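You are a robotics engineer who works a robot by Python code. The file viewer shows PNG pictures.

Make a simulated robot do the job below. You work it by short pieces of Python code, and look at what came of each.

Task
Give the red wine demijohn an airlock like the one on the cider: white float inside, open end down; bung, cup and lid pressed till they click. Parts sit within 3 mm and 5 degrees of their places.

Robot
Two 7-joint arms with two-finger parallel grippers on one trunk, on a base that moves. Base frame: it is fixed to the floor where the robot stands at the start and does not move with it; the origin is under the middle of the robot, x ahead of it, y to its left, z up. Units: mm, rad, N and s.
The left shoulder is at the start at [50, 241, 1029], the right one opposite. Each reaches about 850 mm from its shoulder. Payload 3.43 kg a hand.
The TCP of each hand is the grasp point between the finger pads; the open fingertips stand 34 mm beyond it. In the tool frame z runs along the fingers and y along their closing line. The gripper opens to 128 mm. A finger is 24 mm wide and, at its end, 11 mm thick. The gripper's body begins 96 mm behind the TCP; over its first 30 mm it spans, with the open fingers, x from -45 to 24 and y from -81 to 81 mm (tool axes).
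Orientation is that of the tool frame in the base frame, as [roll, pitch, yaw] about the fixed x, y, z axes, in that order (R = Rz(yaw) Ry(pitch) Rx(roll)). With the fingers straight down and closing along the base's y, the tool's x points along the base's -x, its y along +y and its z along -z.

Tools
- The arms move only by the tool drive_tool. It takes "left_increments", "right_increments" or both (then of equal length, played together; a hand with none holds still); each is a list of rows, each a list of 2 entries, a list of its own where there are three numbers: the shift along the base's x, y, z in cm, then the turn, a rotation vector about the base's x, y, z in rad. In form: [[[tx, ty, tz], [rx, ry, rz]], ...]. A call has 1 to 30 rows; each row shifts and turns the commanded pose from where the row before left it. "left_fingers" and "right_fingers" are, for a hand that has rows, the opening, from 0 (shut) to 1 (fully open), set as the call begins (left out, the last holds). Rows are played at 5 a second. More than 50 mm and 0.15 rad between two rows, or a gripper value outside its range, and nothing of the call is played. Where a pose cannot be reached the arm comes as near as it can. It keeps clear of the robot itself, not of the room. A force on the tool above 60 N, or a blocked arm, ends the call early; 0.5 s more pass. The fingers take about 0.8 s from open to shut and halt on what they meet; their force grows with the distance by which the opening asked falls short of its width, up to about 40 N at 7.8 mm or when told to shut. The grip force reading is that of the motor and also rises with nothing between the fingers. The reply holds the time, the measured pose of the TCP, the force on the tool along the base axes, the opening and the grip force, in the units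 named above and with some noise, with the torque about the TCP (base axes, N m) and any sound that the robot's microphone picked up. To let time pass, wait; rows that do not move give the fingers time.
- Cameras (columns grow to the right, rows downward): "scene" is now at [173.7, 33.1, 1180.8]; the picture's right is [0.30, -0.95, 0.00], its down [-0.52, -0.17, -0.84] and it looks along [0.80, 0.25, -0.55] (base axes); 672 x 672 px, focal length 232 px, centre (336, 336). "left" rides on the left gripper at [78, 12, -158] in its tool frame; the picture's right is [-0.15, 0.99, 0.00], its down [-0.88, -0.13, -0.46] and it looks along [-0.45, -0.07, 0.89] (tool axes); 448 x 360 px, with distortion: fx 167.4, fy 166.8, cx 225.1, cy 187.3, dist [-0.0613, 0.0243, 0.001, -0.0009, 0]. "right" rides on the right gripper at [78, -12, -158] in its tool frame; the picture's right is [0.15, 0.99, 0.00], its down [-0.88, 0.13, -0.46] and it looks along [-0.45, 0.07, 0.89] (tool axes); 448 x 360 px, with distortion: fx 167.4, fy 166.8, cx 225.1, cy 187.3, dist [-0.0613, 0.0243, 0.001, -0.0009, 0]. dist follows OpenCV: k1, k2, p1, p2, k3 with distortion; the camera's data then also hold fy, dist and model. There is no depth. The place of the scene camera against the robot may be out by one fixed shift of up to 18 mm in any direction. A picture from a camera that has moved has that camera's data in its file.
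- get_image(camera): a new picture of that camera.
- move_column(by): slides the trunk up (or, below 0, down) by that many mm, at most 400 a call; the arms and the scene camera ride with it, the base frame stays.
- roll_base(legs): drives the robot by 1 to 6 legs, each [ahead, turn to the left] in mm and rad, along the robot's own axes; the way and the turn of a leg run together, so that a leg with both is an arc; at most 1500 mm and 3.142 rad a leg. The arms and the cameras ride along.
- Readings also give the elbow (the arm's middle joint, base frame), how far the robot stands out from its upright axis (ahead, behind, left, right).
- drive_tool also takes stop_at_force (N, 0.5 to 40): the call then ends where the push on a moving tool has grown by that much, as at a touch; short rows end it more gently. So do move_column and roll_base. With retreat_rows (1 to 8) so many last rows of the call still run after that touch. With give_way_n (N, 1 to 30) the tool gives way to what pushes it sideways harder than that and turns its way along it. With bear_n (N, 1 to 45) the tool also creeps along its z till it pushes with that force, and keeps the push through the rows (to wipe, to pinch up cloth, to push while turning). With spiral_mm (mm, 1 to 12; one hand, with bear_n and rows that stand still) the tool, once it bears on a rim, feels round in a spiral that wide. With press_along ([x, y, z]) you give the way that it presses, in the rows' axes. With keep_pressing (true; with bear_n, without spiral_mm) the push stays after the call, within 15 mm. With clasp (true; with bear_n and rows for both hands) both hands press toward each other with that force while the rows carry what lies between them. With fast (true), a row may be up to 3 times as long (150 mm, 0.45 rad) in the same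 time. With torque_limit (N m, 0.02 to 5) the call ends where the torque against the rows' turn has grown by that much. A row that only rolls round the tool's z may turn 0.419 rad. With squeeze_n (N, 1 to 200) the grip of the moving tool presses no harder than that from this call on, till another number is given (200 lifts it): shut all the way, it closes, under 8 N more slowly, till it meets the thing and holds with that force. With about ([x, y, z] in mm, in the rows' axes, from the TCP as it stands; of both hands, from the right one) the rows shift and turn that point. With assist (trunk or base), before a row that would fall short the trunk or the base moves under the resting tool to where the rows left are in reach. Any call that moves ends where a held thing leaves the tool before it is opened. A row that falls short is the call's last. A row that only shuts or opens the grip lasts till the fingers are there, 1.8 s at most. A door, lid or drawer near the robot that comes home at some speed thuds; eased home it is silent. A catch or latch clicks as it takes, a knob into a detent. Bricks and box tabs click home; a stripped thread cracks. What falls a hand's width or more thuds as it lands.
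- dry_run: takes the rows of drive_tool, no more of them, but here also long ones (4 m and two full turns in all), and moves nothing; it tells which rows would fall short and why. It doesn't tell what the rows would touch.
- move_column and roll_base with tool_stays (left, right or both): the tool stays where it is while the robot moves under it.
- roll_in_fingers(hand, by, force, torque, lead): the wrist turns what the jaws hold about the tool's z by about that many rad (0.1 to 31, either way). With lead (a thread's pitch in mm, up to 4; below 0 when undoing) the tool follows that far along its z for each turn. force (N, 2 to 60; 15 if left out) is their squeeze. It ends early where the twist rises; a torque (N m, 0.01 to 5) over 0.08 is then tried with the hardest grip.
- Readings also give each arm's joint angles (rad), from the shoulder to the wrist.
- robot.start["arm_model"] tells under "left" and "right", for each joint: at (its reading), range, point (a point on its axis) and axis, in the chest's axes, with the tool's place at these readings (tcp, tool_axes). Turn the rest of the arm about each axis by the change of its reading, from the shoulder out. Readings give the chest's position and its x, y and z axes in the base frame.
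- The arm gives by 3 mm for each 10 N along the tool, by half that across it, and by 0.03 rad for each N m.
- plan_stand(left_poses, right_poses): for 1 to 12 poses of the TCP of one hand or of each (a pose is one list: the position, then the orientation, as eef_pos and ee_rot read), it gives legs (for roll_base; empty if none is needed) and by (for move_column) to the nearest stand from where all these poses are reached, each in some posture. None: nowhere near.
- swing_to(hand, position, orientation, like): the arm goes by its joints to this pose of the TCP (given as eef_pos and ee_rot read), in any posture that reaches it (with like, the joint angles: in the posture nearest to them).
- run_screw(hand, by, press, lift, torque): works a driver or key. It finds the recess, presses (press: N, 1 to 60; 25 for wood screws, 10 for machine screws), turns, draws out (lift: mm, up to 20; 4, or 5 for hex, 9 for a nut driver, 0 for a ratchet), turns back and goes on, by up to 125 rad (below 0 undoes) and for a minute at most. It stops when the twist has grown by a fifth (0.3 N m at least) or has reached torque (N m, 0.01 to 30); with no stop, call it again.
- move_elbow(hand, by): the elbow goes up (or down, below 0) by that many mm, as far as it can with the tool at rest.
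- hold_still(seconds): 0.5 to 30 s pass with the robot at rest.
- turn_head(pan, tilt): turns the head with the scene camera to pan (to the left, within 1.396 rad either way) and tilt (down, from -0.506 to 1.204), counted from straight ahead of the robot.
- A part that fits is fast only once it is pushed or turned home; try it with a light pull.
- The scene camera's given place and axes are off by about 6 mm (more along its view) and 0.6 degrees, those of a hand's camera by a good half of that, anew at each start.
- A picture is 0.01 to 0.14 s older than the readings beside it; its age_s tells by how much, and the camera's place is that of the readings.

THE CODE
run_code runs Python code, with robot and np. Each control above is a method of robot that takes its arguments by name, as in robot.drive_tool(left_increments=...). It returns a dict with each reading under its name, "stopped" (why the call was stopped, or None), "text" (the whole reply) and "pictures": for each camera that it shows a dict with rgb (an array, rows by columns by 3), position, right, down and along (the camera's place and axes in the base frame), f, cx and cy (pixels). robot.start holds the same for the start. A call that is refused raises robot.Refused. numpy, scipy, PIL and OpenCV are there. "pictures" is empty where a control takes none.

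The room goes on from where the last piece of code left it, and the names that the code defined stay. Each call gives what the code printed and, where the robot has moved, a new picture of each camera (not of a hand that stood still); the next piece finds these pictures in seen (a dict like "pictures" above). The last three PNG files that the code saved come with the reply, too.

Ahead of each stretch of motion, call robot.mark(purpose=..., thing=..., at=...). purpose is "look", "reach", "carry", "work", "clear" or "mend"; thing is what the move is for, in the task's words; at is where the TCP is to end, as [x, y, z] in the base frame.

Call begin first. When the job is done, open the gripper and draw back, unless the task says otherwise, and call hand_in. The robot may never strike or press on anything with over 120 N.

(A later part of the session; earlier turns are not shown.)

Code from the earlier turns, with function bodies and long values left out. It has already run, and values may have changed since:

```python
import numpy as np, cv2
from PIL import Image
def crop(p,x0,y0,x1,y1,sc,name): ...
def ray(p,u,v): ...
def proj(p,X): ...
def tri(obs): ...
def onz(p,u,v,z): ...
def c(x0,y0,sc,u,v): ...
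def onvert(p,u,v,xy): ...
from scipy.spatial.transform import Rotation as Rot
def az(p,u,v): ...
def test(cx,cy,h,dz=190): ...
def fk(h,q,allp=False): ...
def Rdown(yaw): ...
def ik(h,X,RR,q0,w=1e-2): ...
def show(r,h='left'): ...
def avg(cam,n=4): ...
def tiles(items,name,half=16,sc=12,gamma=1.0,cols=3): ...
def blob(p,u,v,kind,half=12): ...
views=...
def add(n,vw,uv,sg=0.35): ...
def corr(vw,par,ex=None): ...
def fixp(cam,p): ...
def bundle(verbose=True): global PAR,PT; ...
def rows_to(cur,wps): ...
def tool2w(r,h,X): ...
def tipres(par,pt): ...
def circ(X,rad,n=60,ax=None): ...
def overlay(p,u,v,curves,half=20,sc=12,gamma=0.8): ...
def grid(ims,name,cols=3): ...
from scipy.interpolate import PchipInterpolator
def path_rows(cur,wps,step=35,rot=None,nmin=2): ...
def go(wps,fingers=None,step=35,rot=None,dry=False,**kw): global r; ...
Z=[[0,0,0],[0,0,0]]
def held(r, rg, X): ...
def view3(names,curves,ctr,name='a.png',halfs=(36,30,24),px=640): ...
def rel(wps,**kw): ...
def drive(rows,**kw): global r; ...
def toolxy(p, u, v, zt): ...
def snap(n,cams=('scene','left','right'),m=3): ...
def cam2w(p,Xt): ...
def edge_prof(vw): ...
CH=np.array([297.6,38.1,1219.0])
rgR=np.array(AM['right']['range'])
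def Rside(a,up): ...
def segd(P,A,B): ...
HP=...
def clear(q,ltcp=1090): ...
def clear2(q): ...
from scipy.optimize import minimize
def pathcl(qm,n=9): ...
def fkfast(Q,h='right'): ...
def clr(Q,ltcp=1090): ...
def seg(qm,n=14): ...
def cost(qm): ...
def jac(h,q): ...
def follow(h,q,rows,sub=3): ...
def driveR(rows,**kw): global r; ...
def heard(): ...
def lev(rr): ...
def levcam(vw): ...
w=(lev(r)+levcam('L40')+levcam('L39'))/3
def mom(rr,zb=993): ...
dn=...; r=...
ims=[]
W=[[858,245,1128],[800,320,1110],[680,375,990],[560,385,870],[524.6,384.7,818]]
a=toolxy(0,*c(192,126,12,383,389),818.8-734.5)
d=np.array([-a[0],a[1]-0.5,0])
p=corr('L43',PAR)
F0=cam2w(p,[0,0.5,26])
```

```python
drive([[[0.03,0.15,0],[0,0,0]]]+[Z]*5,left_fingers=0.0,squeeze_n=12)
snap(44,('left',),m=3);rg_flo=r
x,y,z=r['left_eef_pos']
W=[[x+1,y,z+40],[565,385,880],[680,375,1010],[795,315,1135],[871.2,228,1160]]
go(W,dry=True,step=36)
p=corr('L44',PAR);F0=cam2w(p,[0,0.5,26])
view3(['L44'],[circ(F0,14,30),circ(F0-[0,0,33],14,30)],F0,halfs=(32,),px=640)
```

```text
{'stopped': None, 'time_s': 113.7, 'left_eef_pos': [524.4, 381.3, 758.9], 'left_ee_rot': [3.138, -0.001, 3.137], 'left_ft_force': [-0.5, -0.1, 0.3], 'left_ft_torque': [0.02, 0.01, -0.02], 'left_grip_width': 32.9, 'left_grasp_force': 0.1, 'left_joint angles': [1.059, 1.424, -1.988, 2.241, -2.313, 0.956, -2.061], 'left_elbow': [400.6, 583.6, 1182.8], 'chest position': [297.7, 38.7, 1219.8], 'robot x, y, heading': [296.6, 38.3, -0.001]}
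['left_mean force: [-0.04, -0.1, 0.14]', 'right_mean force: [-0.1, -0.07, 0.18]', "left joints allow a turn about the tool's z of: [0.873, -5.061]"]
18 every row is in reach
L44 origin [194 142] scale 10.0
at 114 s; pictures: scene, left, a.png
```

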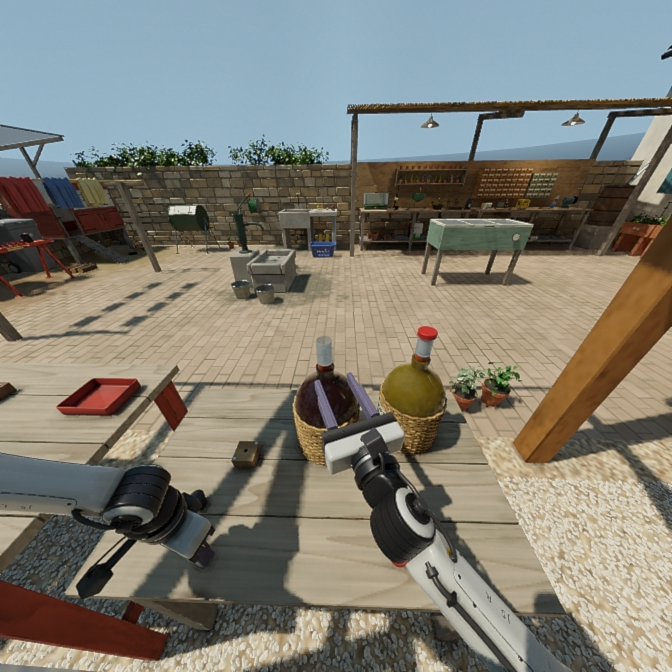

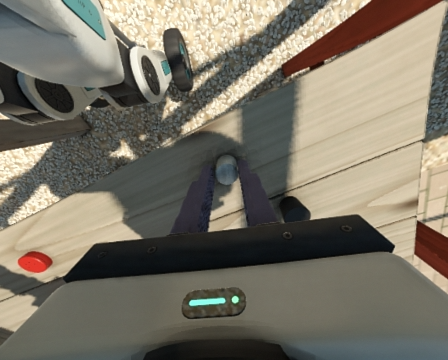

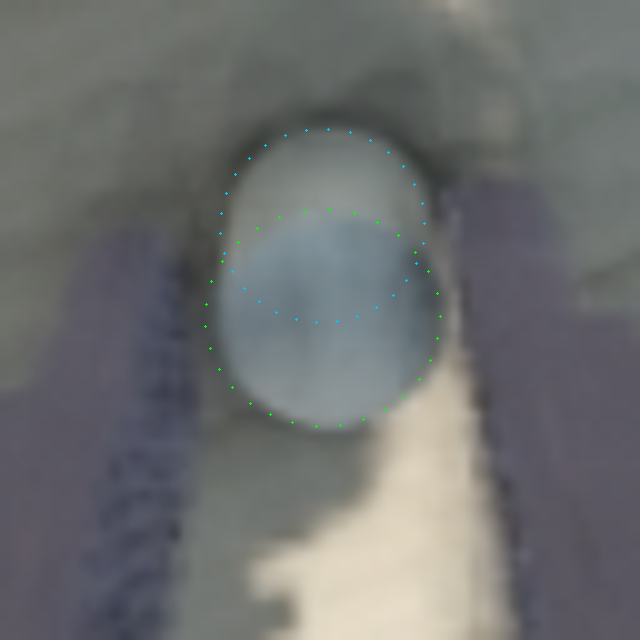

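```python
drive([Z]*3)
if r['left_grasp_force']>7:
    robot.mark(purpose='carry',thing='white float',at=[871.2,228,1104.5])
    x,y,z=r['left_eef_pos']
    go([[x+1,y,z+40],[565,385,880],[680,375,1020],[795,315,1142],[871.2,228,1150]],step=36)
    snap(45,m=5)
    p=corr('L45',PAR);F0=cam2w(p,[0,0.5,26.5]);RIM=np.array([872.3,228.2,1069]);print(F0)
    view3(['L45','R45','S45'],[circ(RIM,19,40),circ(F0,14,30),circ(F0-[0,0,33],14,30)],RIM+[0,0,20],halfs=(32,40,26),px=640)
```

```text
{'stopped': None, 'time_s': 114.9, 'left_eef_pos': [523.7, 381.3, 759.6], 'left_ee_rot': [3.14, -0.001, 3.137], 'left_ft_force': [-0.3, 0.2, 0.9], 'left_ft_torque': [-0.02, 0.02, 0.01], 'left_grip_width': 26.7, 'left_grasp_force': 9.7, 'left_joint angles': [1.059, 1.426, -1.988, 2.241, -2.313, 0.955, -2.063], 'left_elbow': [400.6, 583.6, 1182.8], 'chest position': [297.7, 38.7, 1219.8], 'robot x, y, heading': [296.6, 38.3, -0.001]}
['left_mean force: [0.09, -0.41, 0.41]', 'right_mean force: [-0.12, -0.03, -0.32]', "left joints allow a turn about the tool's z of: [0.873, -5.061]"]
{'stopped': None, 'time_s': 118.9, 'left_eef_pos': [869.0, 229.8, 1149.5], 'left_ee_rot': [3.138, -0.005, 3.137], 'left_ft_force': [0.4, 0.6, -0.9], 'left_ft_torque': [0.0, -0.02, 0.01], 'left_grip_width': 26.7, 'left_grasp_force': 10.3, 'left_joint angles': [1.864, 0.415, -1.539, 1.03, -1.415, 1.841, -2.503], 'left_elbow': [627.0, 385.9, 1304.1], 'chest position': [297.7, 38.7, 1220.0], 'robot x, y, heading': [296.6, 38.3, -0.001]}
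["left joints allow a turn about the tool's z of: [0.349, -5.585]"]
[ 872.00972092  229.68090955 1124.28450941]
L45 origin [193 132] scale 10.0
R45 origin [192  59] scale 8.0
S45 origin [297 307] scale 12.307692307692308
at 119 s; pictures: scene, left, a.png
```

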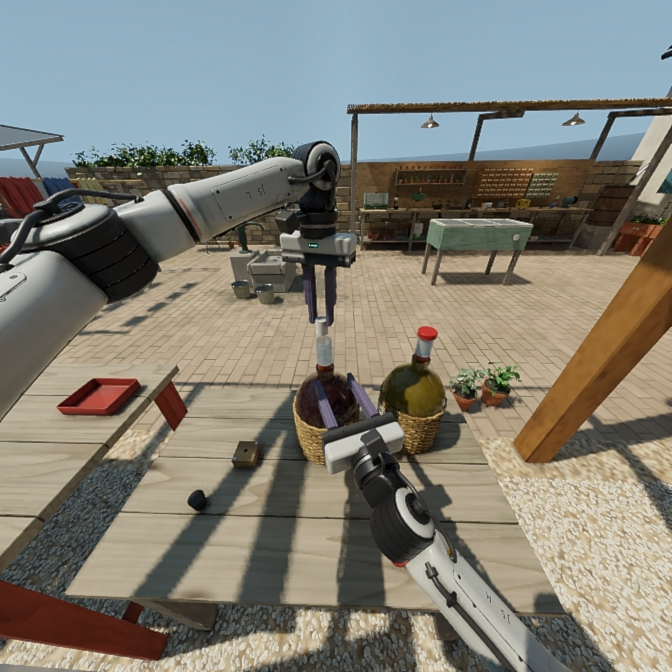

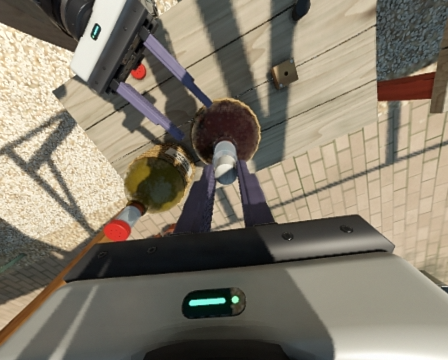

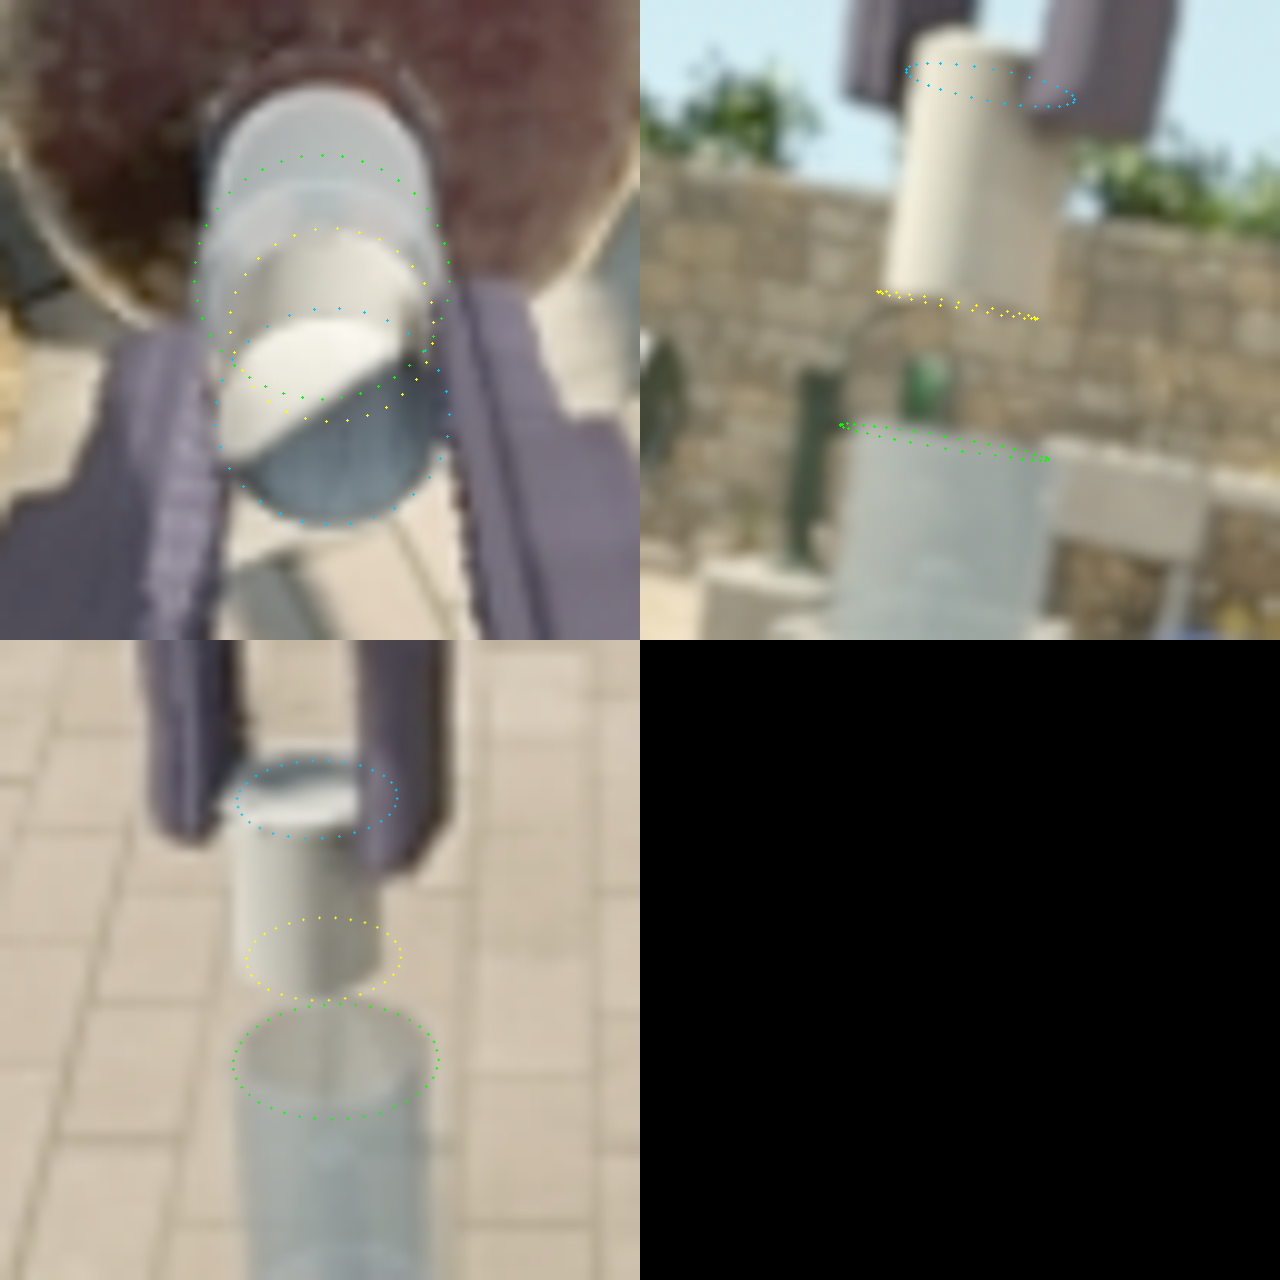

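```python
robot.mark(purpose='carry',thing='white float',at=[870,227.8,1105])
rel([[0.6,-2,-14],[0.6,-2,-44]],step=9,stop_at_force=2.5)
snap(46,m=5)
p=corr('L46',PAR);F0=cam2w(p,[0,0.5,26.5]);print(F0)
view3(['L46','R46'],[circ(RIM,19,40)],RIM-[0,0,10],halfs=(32,40,26),px=640)
```

```text
{'stopped': None, 'time_s': 121.1, 'left_eef_pos': [872.9, 227.1, 1106.2], 'left_ee_rot': [3.138, -0.003, 3.139], 'left_ft_force': [0.0, 0.3, -0.1], 'left_ft_torque': [-0.01, 0.03, -0.01], 'left_grip_width': 26.7, 'left_grasp_force': 9.6, 'left_joint angles': [1.792, 0.447, -1.555, 1.101, -1.443, 1.765, -2.473], 'left_elbow': [629.7, 395.3, 1280.8], 'chest position': [297.7, 38.7, 1220.0], 'robot x, y, heading': [296.6, 38.3, -0.001]}
["left joints allow a turn about the tool's z of: [0.524, -5.76]"]
[ 874.03420973  227.03955846 1079.33446662]
L46 origin [194 134] scale 10.0
R46 origin [188  81] scale 8.0
at 121 s; pictures: scene, left, a.png
```

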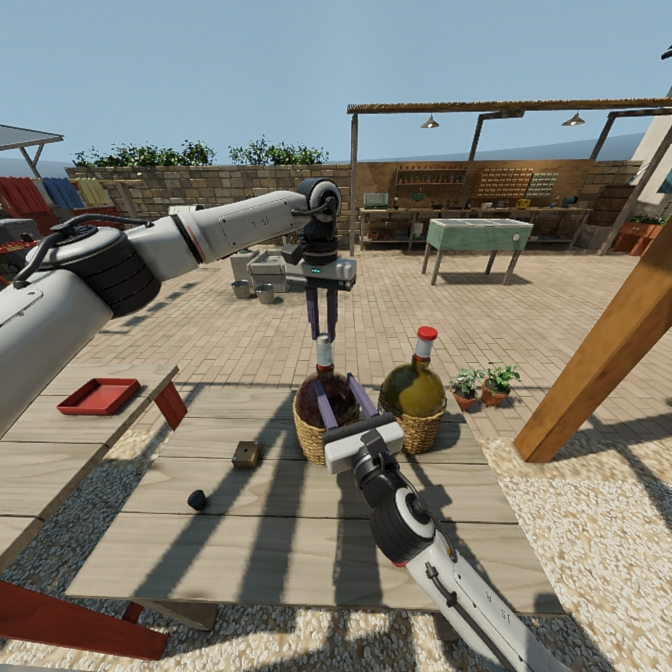

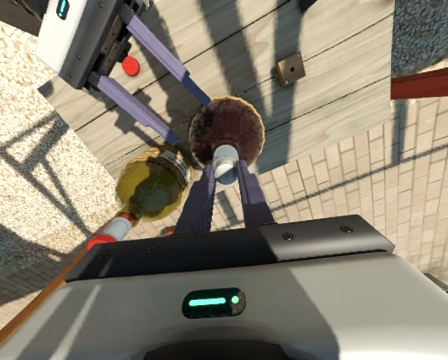

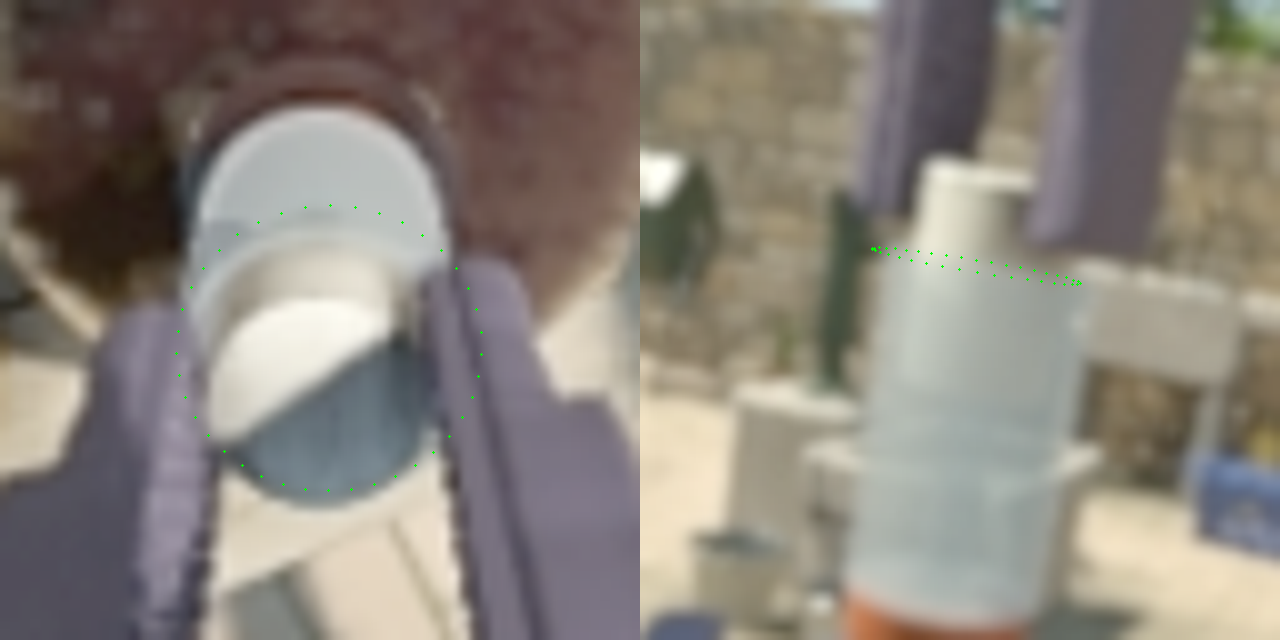

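```python
drive([[[0,0,-0.22],[0,0,0]]])
robot.mark(purpose='clear',thing='white float',at=[872.9,227.1,1104])
drive([Z]*3,left_fingers=0.30)
snap(47,m=8)
view3(['L47','R47'],[circ(RIM,19,40)],RIM-[0,0,25],halfs=(32,40,26),px=640)
crop(views['R47'][1],365,135,448,230,8,'b.png')
```

```text
{'stopped': None, 'time_s': 121.6, 'left_eef_pos': [872.2, 228.4, 1104.9], 'left_ee_rot': [3.138, -0.001, 3.139], 'left_ft_force': [0.1, -0.1, 0.3], 'left_ft_torque': [-0.01, 0.01, -0.02], 'left_grip_width': 26.7, 'left_grasp_force': 10.2, 'left_joint angles': [1.791, 0.452, -1.555, 1.107, -1.445, 1.761, -2.473], 'left_elbow': [628.3, 391.8, 1282.0], 'chest position': [297.7, 38.8, 1220.0], 'robot x, y, heading': [296.6, 38.3, -0.001]}
["left joints allow a turn about the tool's z of: [0.524, -5.585]"]
{'stopped': None, 'time_s': 122.8, 'left_eef_pos': [872.1, 228.4, 1104.9], 'left_ee_rot': [3.138, -0.001, 3.139], 'left_ft_force': [0.5, 0.0, -0.3], 'left_ft_torque': [0.02, 0.0, -0.01], 'left_grip_width': 38.4, 'left_grasp_force': 0.0, 'left_joint angles': [1.789, 0.452, -1.555, 1.107, -1.445, 1.759, -2.473], 'left_elbow': [627.4, 398.3, 1282.5], 'chest position': [297.7, 38.7, 1220.0], 'robot x, y, heading': [296.6, 38.3, -0.001]}
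['left_mean force: [0.08, -0.22, -0.14]', 'right_mean force: [0.08, -0.11, 0.04]', "left joints allow a turn about the tool's z of: [0.524, -5.585]"]
L47 origin [192 132] scale 10.0
R47 origin [187  91] scale 8.0
at 123 s; pictures: scene, left, a.png, b.png
```

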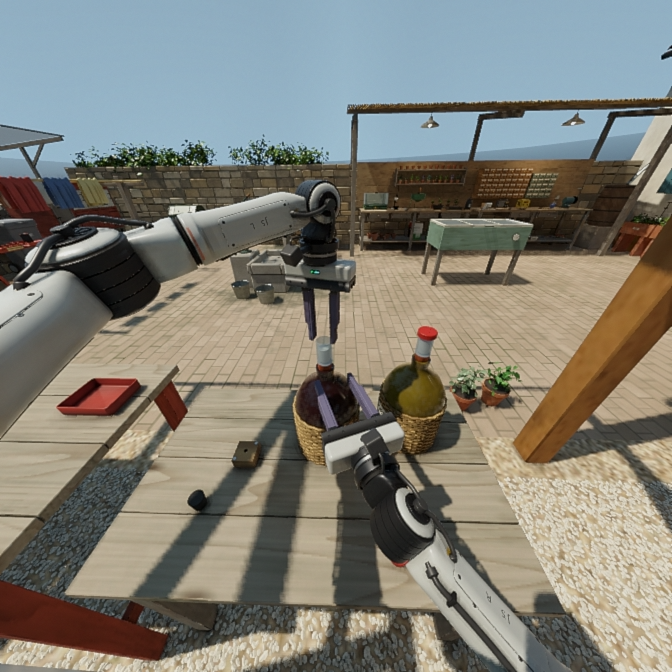

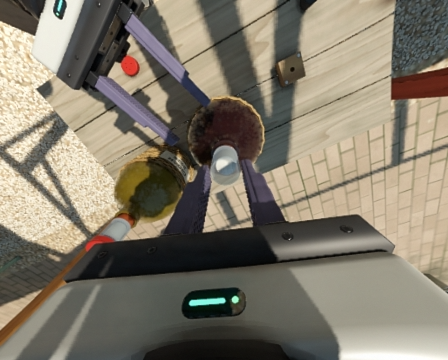

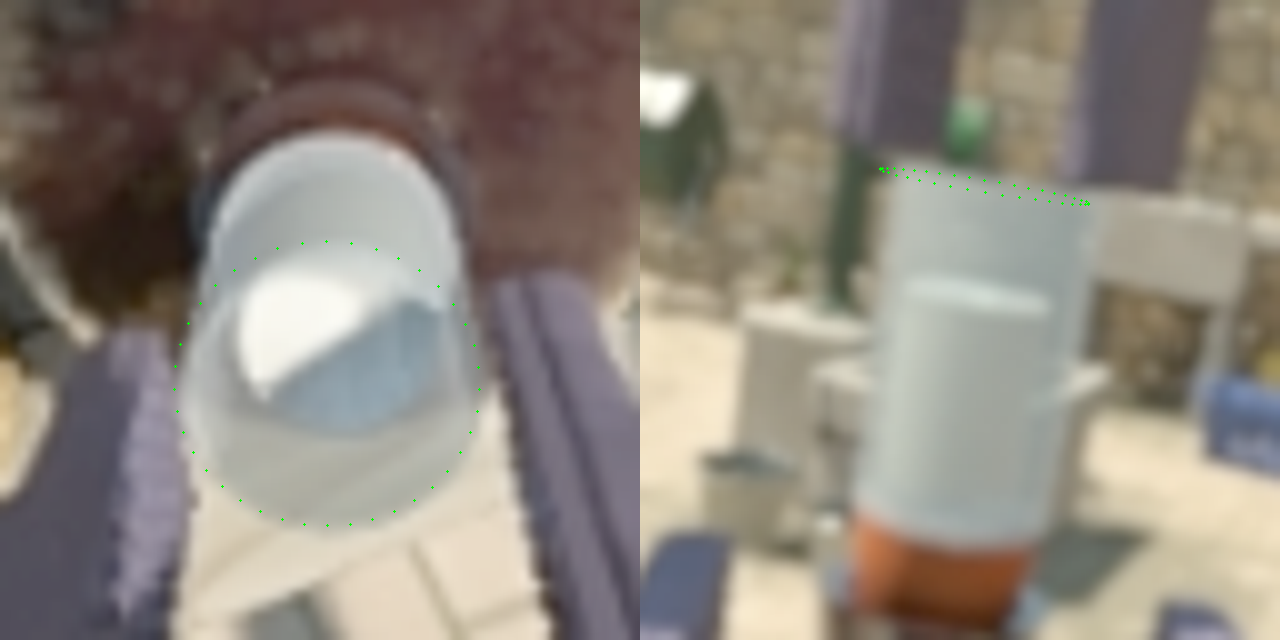

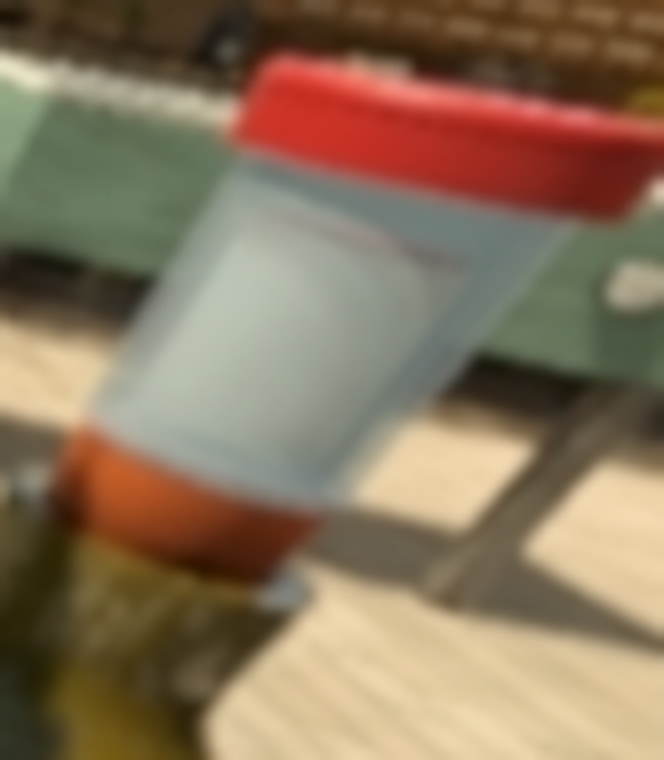

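```python
qr=np.array(r['right_joint angles']);ql=np.array(r['left_joint angles'])
curR=fk('right',qr)[0]+CH;curL=np.array(r['left_eef_pos'])
rowsR=path_rows(curR,[[785,110,1018],[812,-20,1045],[860,-150,1070],[920,-255,1085]],step=38,rot=[0,0,-0.8])
rowsL=path_rows(curL,[[872,228.4,1125],[835,228,1130],[745,190,1040],[685,70,890],[659,-7.3,795]],step=38)
lag=6;n=max(len(rowsR),len(rowsL)+lag)
rowsL=[Z]*lag+rowsL;rowsL+=[Z]*(n-len(rowsL));rowsR+=[Z]*(n-len(rowsR));print(n)
print(robot.dry_run(left_increments=rowsL,right_increments=rowsR)['text'])
QR=follow('right',qr,rowsR,2);QL=follow('left',ql,rowsL,2)
cl,TR,RR,ER=clr(QR);TL,RL,pl=fkfast(QL,'left');_,_,pr=fkfast(QR)
for i in range(0,n):
    A=np.vstack([TR[i]+HP@RR[i].T,np.linspace(pr[3][i],pr[5][i],6)]);B=np.vstack([TL[i]+(HP*[1,-1,1])@RL[i].T,np.linspace(pl[3][i],pl[5][i],6),np.linspace(pl[5][i],TL[i],5)])
    dd=np.linalg.norm(A[:,None]-B[None],axis=2).min()
    db=min((segd(B,[871,228,990],[871,228,1070])-23).min(),(segd(B,[871,228,750],[871,228,870])-95).min())
    print(i,'R',TR[i].round(),'elb',ER[i].round(),'cider/post',cl[i,1:3].round(),'L',TL[i].round(),'gap',round(dd),'L-wine',round(db))
print(QR[-1].round(2),QL[-1].round(2))
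```

```text
21
every row is in reach
0 R [ 788.  153. 1010.] elb [ 460. -242.  932.] cider/post [ 57. 101.] L [ 871.  230. 1104.] gap 72 L-wine 11
1 R [ 785.  120. 1016.] elb [ 448. -259.  930.] cider/post [70. 84.] L [ 871.  230. 1104.] gap 81 L-wine 11
2 R [ 787.   84. 1023.] elb [ 437. -278.  931.] cider/post [89. 65.] L [ 871.  230. 1104.] gap 88 L-wine 11
3 R [ 793.   49. 1031.] elb [ 431. -294.  934.] cider/post [101.  49.] L [ 871.  230. 1104.] gap 106 L-wine 11
4 R [ 803.   14. 1038.] elb [ 427. -309.  938.] cider/post [95. 34.] L [ 871.  230. 1104.] gap 131 L-wine 11
5 R [ 812.  -21. 1045.] elb [ 424. -324.  943.] cider/post [99. 19.] L [ 871.  230. 1104.] gap 162 L-wine 11
6 R [ 823.  -56. 1052.] elb [ 422. -337.  949.] cider/post [98.  6.] L [ 871.  230. 1119.] gap 197 L-wine 21
7 R [ 835.  -90. 1059.] elb [ 422. -349.  955.] cider/post [93.  0.] L [ 842.  230. 1129.] gap 226 L-wine 27
8 R [ 848. -124. 1065.] elb [ 424. -360.  962.] cider/post [99.  0.] L [ 805.  225. 1118.] gap 215 L-wine 45
9 R [ 863. -157. 1071.] elb [ 427. -368.  968.] cider/post [115.   0.] L [ 779.  215. 1091.] gap 208 L-wine 62
10 R [ 880. -189. 1076.] elb [ 433. -374.  974.] cider/post [138.   0.] L [ 758.  203. 1061.] gap 208 L-wine 80
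11 R [ 898. -221. 1081.] elb [ 440. -378.  980.] cider/post [165.   0.] L [ 739.  187. 1030.] gap 209 L-wine 79
12 R [ 914. -246. 1084.] elb [ 448. -379.  984.] cider/post [166.   0.] L [ 724.  167. 1000.] gap 202 L-wine 72
13 R [ 920. -255. 1085.] elb [ 452. -379.  985.] cider/post [167.   0.] L [712. 143. 972.] gap 187 L-wine 72
14 R [ 920. -255. 1085.] elb [ 452. -379.  985.] cider/post [167.   0.] L [702. 119. 943.] gap 163 L-wine 80
15 R [ 920. -255. 1085.] elb [ 452. -379.  985.] cider/post [167.   0.] L [693.  94. 915.] gap 144 L-wine 96
16 R [ 920. -255. 1085.] elb [ 452. -379.  985.] cider/post [167.   0.] L [683.  69. 886.] gap 121 L-wine 97
17 R [ 920. -255. 1085.] elb [ 452. -379.  985.] cider/post [167.   0.] L [674.  45. 856.] gap 107 L-wine 99
18 R [ 920. -255. 1085.] elb [ 452. -379.  985.] cider/post [167.   0.] L [666.  21. 826.] gap 105 L-wine 107
19 R [ 920. -255. 1085.] elb [ 452. -379.  985.] cider/post [167.   0.] L [660.   2. 803.] gap 113 L-wine 118
20 R [ 920. -255. 1085.] elb [ 452. -379.  985.] cider/post [167.   0.] L [658.  -5. 794.] gap 118 L-wine 123
[ 0.35  0.63 -0.44  1.99 -0.45 -0.86 -2.09] [ 1.27  0.06 -1.85  1.56 -1.88  1.28 -1.56]
at 123 s; pictures: scene
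```

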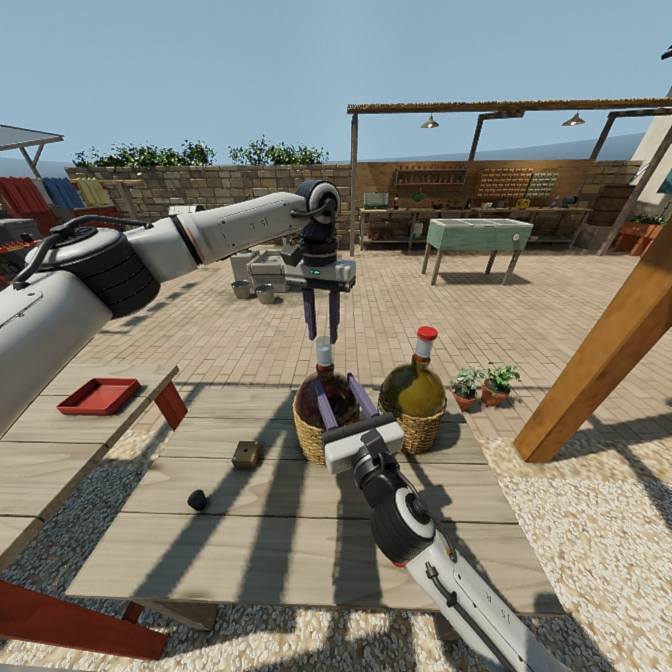

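```python
def jrows(K,u,n,h='right'):
    f=PchipInterpolator(u,np.array(K));w=np.minimum(1,np.minimum(np.arange(n)+.8,n-np.arange(n)-.4)/2);uu=np.r_[0,np.cumsum(w)]/w.sum()
    T,RR,_=fkfast(f(uu),h)
    return [[((T[i+1]-T[i])/10).tolist(),Rot.from_matrix(RR[i+1]@RR[i].T).as_rotvec().tolist()] for i in range(n)]
for qe in ([0.35,0.05,0.0,1.85,-0.62,-0.55,-2.19],[0.45,0.0,-0.05,1.8,-0.62,-0.55,-2.19],[0.4,0.0,0.0,1.9,-0.3,-0.55,-2.19],[0.4,0.0,0.0,1.9,-0.62,-0.55,-1.9]):
    rows=jrows([qr,qe],[0,1],15);Q=follow('right',qr,rows,2);cl,T,RR,E=clr(Q)
    print(qe,'->',Q[-1].round(2),cl.min(0).round(),T[-1].round(),RR[-1][:,2].round(2),E[-1].round(),'maxrow',round(max(np.linalg.norm(x[0]) for x in rows),1),round(max(np.linalg.norm(x[1]) for x in rows),2))
    print('    ',T[::3].round().tolist(),cl[::3,1].round())
```

```text
[0.35, 0.05, 0.0, 1.85, -0.62, -0.55, -2.19] -> [ 0.37  0.29 -0.2   1.85 -0.71 -0.71 -1.85] [ 26.   1.  58. 221.] [ 947. -289. 1136.] [ 0.93 -0.31  0.17] [ 475. -289.  949.] maxrow 4.0 0.08
     [[801.0, 158.0, 1014.0], [869.0, 79.0, 1061.0], [920.0, -20.0, 1099.0], [948.0, -130.0, 1125.0], [952.0, -246.0, 1136.0]] [ 55.  45.  13.  82. 130.]
[0.45, 0.0, -0.05, 1.8, -0.62, -0.55, -2.19] -> [ 0.48  0.22 -0.24  1.8  -0.7  -0.69 -1.88] [ 23.  -8.  90. 222.] [ 969. -248. 1171.] [ 0.94 -0.26  0.21] [ 506. -267.  959.] maxrow 3.9 0.07
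     [[801.0, 159.0, 1015.0], [871.0, 88.0, 1069.0], [924.0, -2.0, 1116.0], [957.0, -102.0, 1151.0], [969.0, -209.0, 1169.0]] [ 55.  50.  19.  73. 109.]
[0.4, 0.0, 0.0, 1.9, -0.3, -0.55, -2.19] -> [ 0.42  0.24 -0.18  1.9  -0.47 -0.65 -1.78] [ 25.  -4.  78. 222.] [ 952. -240. 1173.] [ 0.97 -0.15  0.2 ] [ 489. -273.  952.] maxrow 3.8 0.08
     [[800.0, 159.0, 1015.0], [865.0, 90.0, 1069.0], [915.0, 3.0, 1116.0], [945.0, -96.0, 1150.0], [954.0, -201.0, 1169.0]] [ 56.  55.   9.  77. 143.]
[0.4, 0.0, 0.0, 1.9, -0.62, -0.55, -1.9] -> [ 0.41  0.12 -0.09  1.9  -0.68 -0.63 -1.72] [ 25.   1. 109. 222.] [ 941. -275. 1186.] [ 0.92 -0.3   0.25] [ 487. -239.  944.] maxrow 4.1 0.09
     [[800.0, 158.0, 1016.0], [867.0, 84.0, 1076.0], [916.0, -12.0, 1128.0], [943.0, -119.0, 1164.0], [945.0, -233.0, 1183.0]] [ 57.  49.  29. 106. 159.]
at 123 s; pictures: none, as the robot has not moved
```

```python
def jacfast(q,h='right'):
    Q=np.vstack([q,q+1e-5*np.eye(7)]);T,RR,_=fkfast(Q,h)
    dR=RR[1:]@RR[0].T;return np.vstack([((T[1:]-T[0])/1e-2).T,np.stack([dR[:,2,1],dR[:,0,2],dR[:,1,0]])/1e-5])
def natural(qs,K,u,n):
    f=PchipInterpolator(u,np.array(K));w=np.minimum(1,np.minimum(np.arange(n)+.8,n-np.arange(n)-.4)/2);D=np.diff(f(np.r_[0,np.cumsum(w)]/w.sum()),axis=0)
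    q=qs.copy();out=[q.copy()]
    for d in D:
        nv=np.linalg.svd(jacfast(q+d/2))[2][-1];q=q+d-nv*(nv@d);out.append(q.copy())
    return np.array(out)
def ev(x,n=12):
    Q=natural(qr,[qr,qr+x[:7],qr+x[7:]],[0,.45,1],n);cl,T,RR,E=clr(Q,ltcp=1105)
    P=np.vstack([T[-1]+HP@RR[-1].T]);_,_,pts=fkfast(Q[-1:]);arm=np.linspace(pts[3][0],pts[5][0],6)
    ymax=max(P[:,1].max(),arm[:,1].max()+50)
    c_=np.linalg.norm(np.diff(T,axis=0),axis=1).sum()/150+np.linalg.norm(np.diff(Q,axis=0),axis=1).sum()
    c_+=0.004*(np.clip(np.array([30,55,115])-cl[2:,:3].min(0),0,None)**2).sum()+0.002*max(0,ymax+150)**2+50*(np.clip(0.2-np.minimum(Q-rgR[:,0],rgR[:,1]-Q),0,None)**2).sum()
    return c_,Q,cl,T,RR,E,ymax
x0=np.r_[0.15,-0.05,0.35,0.2,0,0,0.1, 0.1,-0.15,1.0,0.15,0,0,0.35]
o=minimize(lambda x:ev(x)[0],x0,method='L-BFGS-B',options=dict(maxfun=700,eps=1e-3))
c_,Q,cl,T,RR,E,ymax=ev(o.x,16);print(round(c_,2),ymax)
for i in range(0,17,2): print(Q[i].round(2),T[i].round(),RR[i][:,2].round(2),E[i].round(),cl[i].round())
```

```text
4.88 -147.0549265951035
[ 0.36  0.15 -1.03  1.84 -0.63 -0.55 -2.19] [ 790.  167. 1007.] [0.8 0.6 0. ] [ 466. -234.  934.] [ 49.  53. 110. 216.]
[ 0.35  0.14 -0.96  1.89 -0.66 -0.56 -2.15] [ 802.  149. 1044.] [0.83 0.56 0.07] [ 464. -230.  932.] [ 39.  86. 114. 238.]
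[ 0.34  0.12 -0.85  1.95 -0.69 -0.57 -2.09] [ 823.  110. 1095.] [0.87 0.47 0.17] [ 462. -225.  931.] [ 44. 103. 118. 265.]
[ 0.33  0.1  -0.73  1.99 -0.7  -0.58 -2.02] [ 848.   60. 1134.] [0.91 0.36 0.23] [ 463. -221.  931.] [ 57.  63. 122. 285.]
[ 0.33  0.09 -0.6   2.   -0.7  -0.59 -1.96] [8.760e+02 1.000e+00 1.157e+03] [0.94 0.22 0.26] [ 465. -219.  932.] [102.  55. 124. 294.]
[ 0.34  0.08 -0.45  1.99 -0.69 -0.6  -1.88] [ 902.  -68. 1172.] [0.96 0.08 0.27] [ 469. -219.  934.] [136.  98. 125. 300.]
[ 0.36  0.08 -0.3   1.98 -0.65 -0.62 -1.8 ] [ 921. -147. 1182.] [ 0.96 -0.07  0.26] [ 474. -222.  936.] [180. 148. 123. 303.]
[ 0.37  0.09 -0.13  1.96 -0.59 -0.64 -1.71] [ 932. -234. 1182.] [ 0.95 -0.22  0.23] [ 479. -227.  939.] [249. 184. 118. 301.]
[ 0.38  0.09 -0.03  1.94 -0.55 -0.65 -1.66] [ 934. -284. 1176.] [ 0.93 -0.3   0.2 ] [ 481. -231.  940.] [287. 215. 115. 298.]
at 123 s; pictures: none, as the robot has not moved
```

```python
rowsR=[[((T[i+1]-T[i])/10).tolist(),Rot.from_matrix(RR[i+1]@RR[i].T).as_rotvec().tolist()] for i in range(16)]
print(max(np.linalg.norm(x[0]) for x in rowsR),max(np.linalg.norm(x[1]) for x in rowsR))
rowsL=path_rows(curL,[[872,228.4,1125],[835,228,1132],[745,190,1040],[685,70,890],[659,-7.3,795]],step=38)
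lag=8;n=max(len(rowsR),len(rowsL)+lag)
rowsL=[Z]*lag+rowsL;rowsL+=[Z]*(n-len(rowsL));rowsR+=[Z]*(n-len(rowsR));print(n)
dr=robot.dry_run(left_increments=rowsL,right_increments=rowsR)['text'];print(dr)
QR=follow('right',qr,rowsR,2);QL=follow('left',ql,rowsL,2)
cl,TR,RR_,ER=clr(QR);TL,RL,pl=fkfast(QL,'left');_,_,pr=fkfast(QR);gaps=[]
for i in range(0,n):
    A=np.vstack([TR[i]+HP@RR_[i].T,np.linspace(pr[3][i],pr[5][i],6)]);B=np.vstack([TL[i]+(HP*[1,-1,1])@RL[i].T,np.linspace(pl[3][i],pl[5][i],6),np.linspace(pl[5][i],TL[i],5)])
    gaps.append(round(np.linalg.norm(A[:,None]-B[None],axis=2).min()))
print(gaps,cl.min(0).round())
if 'every row' in dr and cl[:,2].min()>105 and cl[:,1].min()>45 and min(gaps)>55:
    robot.mark(purpose='reach',thing='lid',at=[659,-7.3,738])
    drive(rowsL,right_increments=rowsR,left_fingers=0.56);show(r,'right')
    snap(48,('left','scene'),m=5)
    LT=np.array([659,-7.3,713.5])
    view3(['L48'],[circ(LT,23,40),circ(LT-[0,0,11],23,40)],LT,halfs=(32,),px=768)
```

```text
4.455321947069603 0.107443127300446
23
every row is in reach
[57, 56, 40, 41, 50, 48, 70, 92, 125, 129, 145, 157, 178, 196, 212, 211, 203, 201, 197, 177, 163, 154, 151] [ 37.  53. 111. 224.]
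at 123 s; pictures: scene
```

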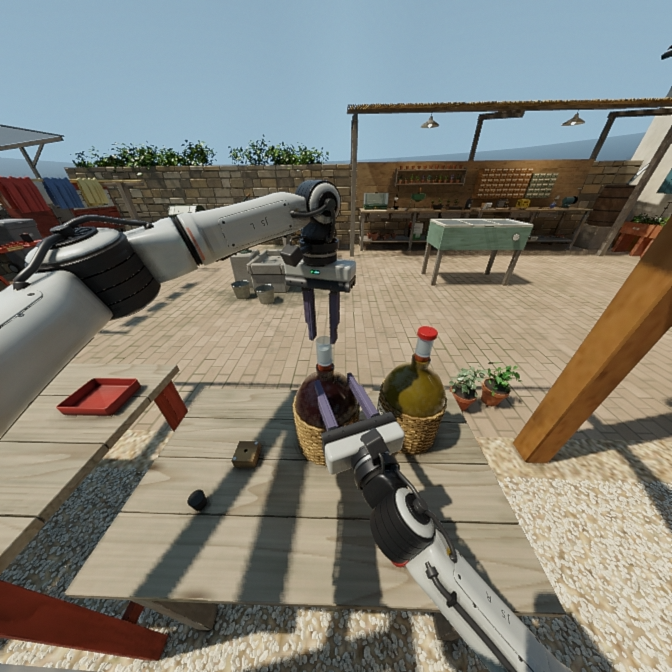

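```python
robot.mark(purpose='reach',thing='lid',at=[659,-7.3,738])
drive(rowsL,right_increments=rowsR,left_fingers=0.53);show(r,'right')
snap(48,('left','scene'),m=5)
LT=np.array([659,-7.3,713.5])
view3(['L48','S48'],[circ(LT,23,40),circ(LT-[0,0,11],23,40)],LT,halfs=(32,32),px=640);print(edge_prof('S48'))
```

```text
{'stopped': None, 'time_s': 127.8, 'left_eef_pos': [658.2, -9.5, 792.5], 'left_ee_rot': [3.136, -0.002, 3.141], 'left_ft_force': [-0.4, -0.7, 0.3], 'left_ft_torque': [0.0, 0.0, 0.0], 'left_grip_width': 67.5, 'left_grasp_force': 0.1, 'left_joint angles': [1.262, 0.054, -1.852, 1.539, -1.883, 1.283, -1.564], 'left_elbow': [640.7, 273.9, 1122.3], 'chest position': [297.2, 38.9, 1221.1], 'robot x, y, heading': [296.6, 38.3, -0.001]}
["left joints allow a turn about the tool's z of: [1.396, -5.061]", "right joints allow a turn about the tool's z of: [1.222, -3.142]"]
{'stopped': None, 'time_s': 127.8, 'right_eef_pos': [934.6, -286.5, 1175.7], 'right_ee_rot': [-1.333, -0.577, -2.017], 'right_ft_force': [0.8, -0.4, -0.3], 'right_ft_torque': [-0.03, 0.01, 0.0], 'right_grip_width': 61.1, 'right_grasp_force': 0.1, 'right_joint angles': [0.382, 0.098, -0.038, 1.932, -0.56, -0.644, -1.649], 'right_elbow': [483.0, -233.2, 942.9], 'chest position': [297.2, 38.9, 1221.1], 'robot x, y, heading': [296.6, 38.3, -0.001]}
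L48 origin [194 127] scale 10.0
S48 origin [366 520] scale 10.0
(np.float64(366.59), array([ -6.,  -9., -10.,  -8.,   2.,  18.,  33.,  38.,  34.,  28.,  24.,
        20.]))
at 128 s; pictures: scene, right, left, a.png
```

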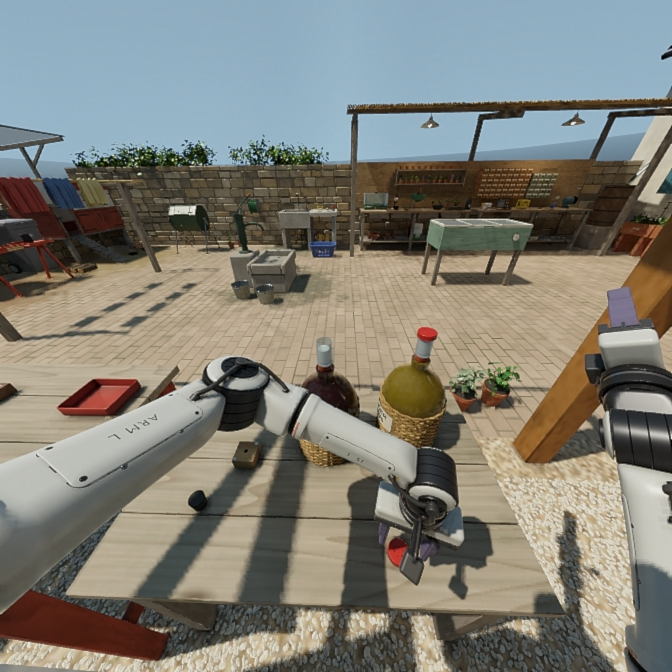

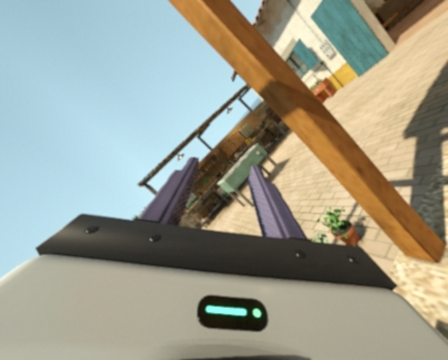

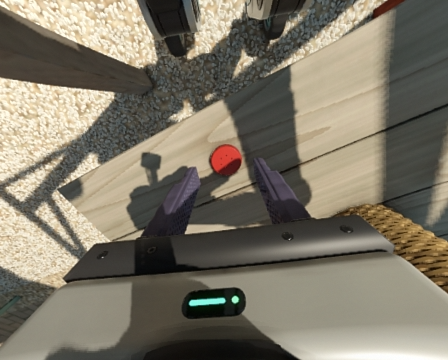

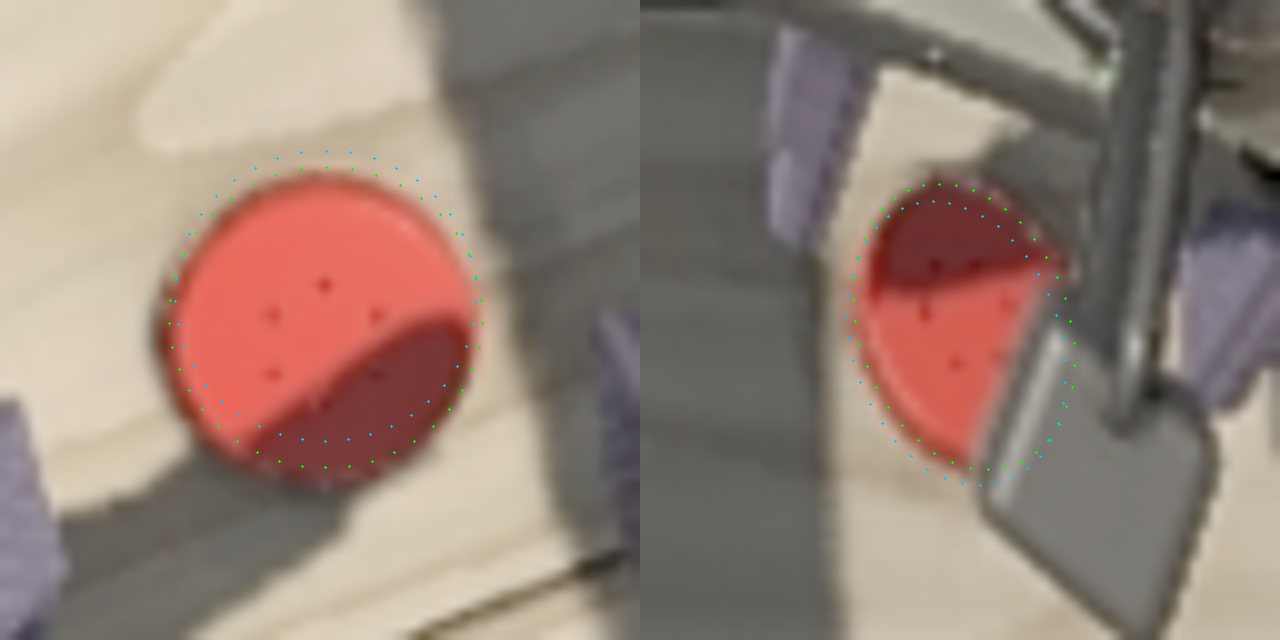

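```python
a=toolxy(0,*c(194,127,10,324,345),79.5);print(a,lev(r).round(4),levcam('L48').round(4))
w=(lev(r)+levcam('L48'))/2;w[2]=0
d=np.array([-a[0],a[1]-0.5,0])
rel([d+[0,0,-25],d+[0,0,739-792.7]],step=11,rot=w*0.8,stop_at_force=4)
snap(49,('left',),m=4)
p=corr('L49',PAR);F0=cam2w(p,[0,0.5,25.5]);print(F0)
view3(['L49'],[circ(F0,22.5,40),circ(F0-[0,0,11],22.5,40),[F0]],F0,halfs=(40,),px=800)
```

```text
[-2.15  0.44 79.5 ] [-0.0056 -0.002   0.0006] [-0.0048 -0.0002 -0.    ]
{'stopped': None, 'time_s': 130.4, 'left_eef_pos': [660.5, -7.4, 740.9], 'left_ee_rot': [3.138, 0.0, 3.139], 'left_ft_force': [-0.2, 0.5, 0.5], 'left_ft_torque': [0.0, -0.02, -0.01], 'left_grip_width': 67.5, 'left_grasp_force': 0.0, 'left_joint angles': [1.171, 0.024, -1.909, 1.414, -1.939, 1.194, -1.611], 'left_elbow': [631.4, 267.9, 1093.2], 'chest position': [297.2, 39.0, 1221.1], 'robot x, y, heading': [296.6, 38.3, -0.001]}
["left joints allow a turn about the tool's z of: [1.396, -5.061]"]
[661.43544054  -6.18212709 714.50995679]
L49 origin [186 134] scale 10.0
at 130 s; pictures: scene, left, a.png
```

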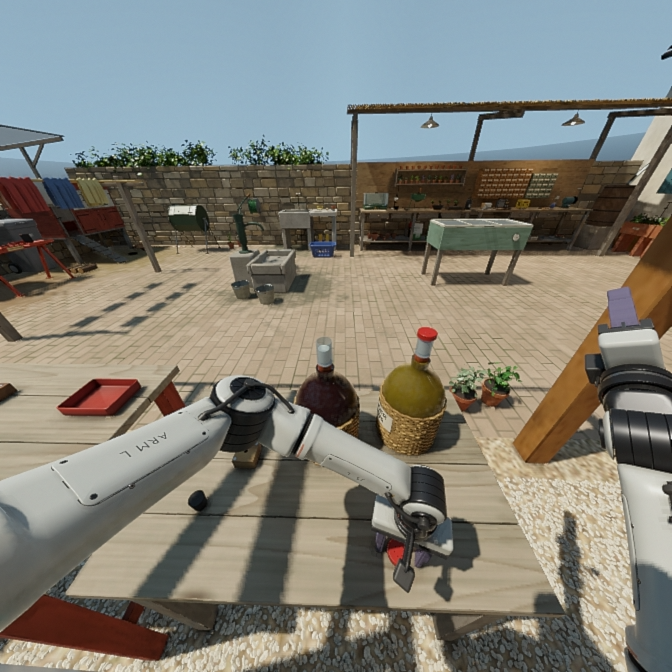

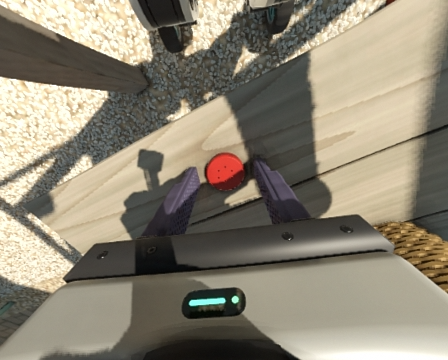

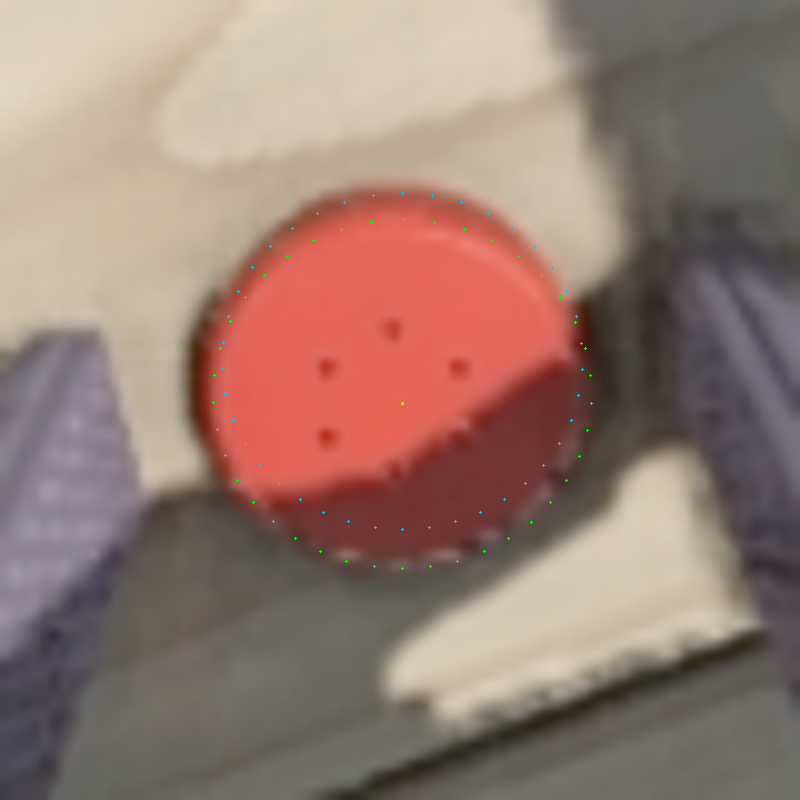

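```python
drive([[[-0.02,-0.11,-0.15],[0,0,0]]]+[Z]*7,left_fingers=0.0,squeeze_n=14)
if r['left_grasp_force']<8: drive([Z]*3)
snap(50,('left',),m=4);rg_lid=r
p=corr('L50',PAR);F0=cam2w(p,[0,0.5,25]);print(F0)
view3(['L50'],[circ(F0,23,40),circ(F0-[0,0,11],23,40),[F0]],F0,halfs=(40,),px=800)
x,y,z=r['left_eef_pos']
W=[[x,y+1,z+40],[680,60,890],[740,170,1050],[810,220,1135],[871.3,228,1150]]
go(W,dry=True,step=36)
```

```text
{'stopped': None, 'time_s': 132.5, 'left_eef_pos': [661.2, -9.1, 740.5], 'left_ee_rot': [-3.138, 0.002, 3.138], 'left_ft_force': [0.6, -0.7, -0.2], 'left_ft_torque': [0.0, -0.01, -0.02], 'left_grip_width': 45.0, 'left_grasp_force': 11.7, 'left_joint angles': [1.168, 0.024, -1.911, 1.414, -1.946, 1.185, -1.609], 'left_elbow': [629.3, 268.5, 1092.9], 'chest position': [297.2, 39.0, 1221.1], 'robot x, y, heading': [296.6, 38.3, -0.001]}
['left_mean force: [0.13, 0.0, 0.02]', 'right_mean force: [-0.03, -0.03, -0.24]', "left joints allow a turn about the tool's z of: [1.396, -5.061]"]
[661.71025396  -8.07614303 714.10433525]
L50 origin [186 134] scale 10.0
17 every row is in reach
at 132 s; pictures: scene, left, a.png
```

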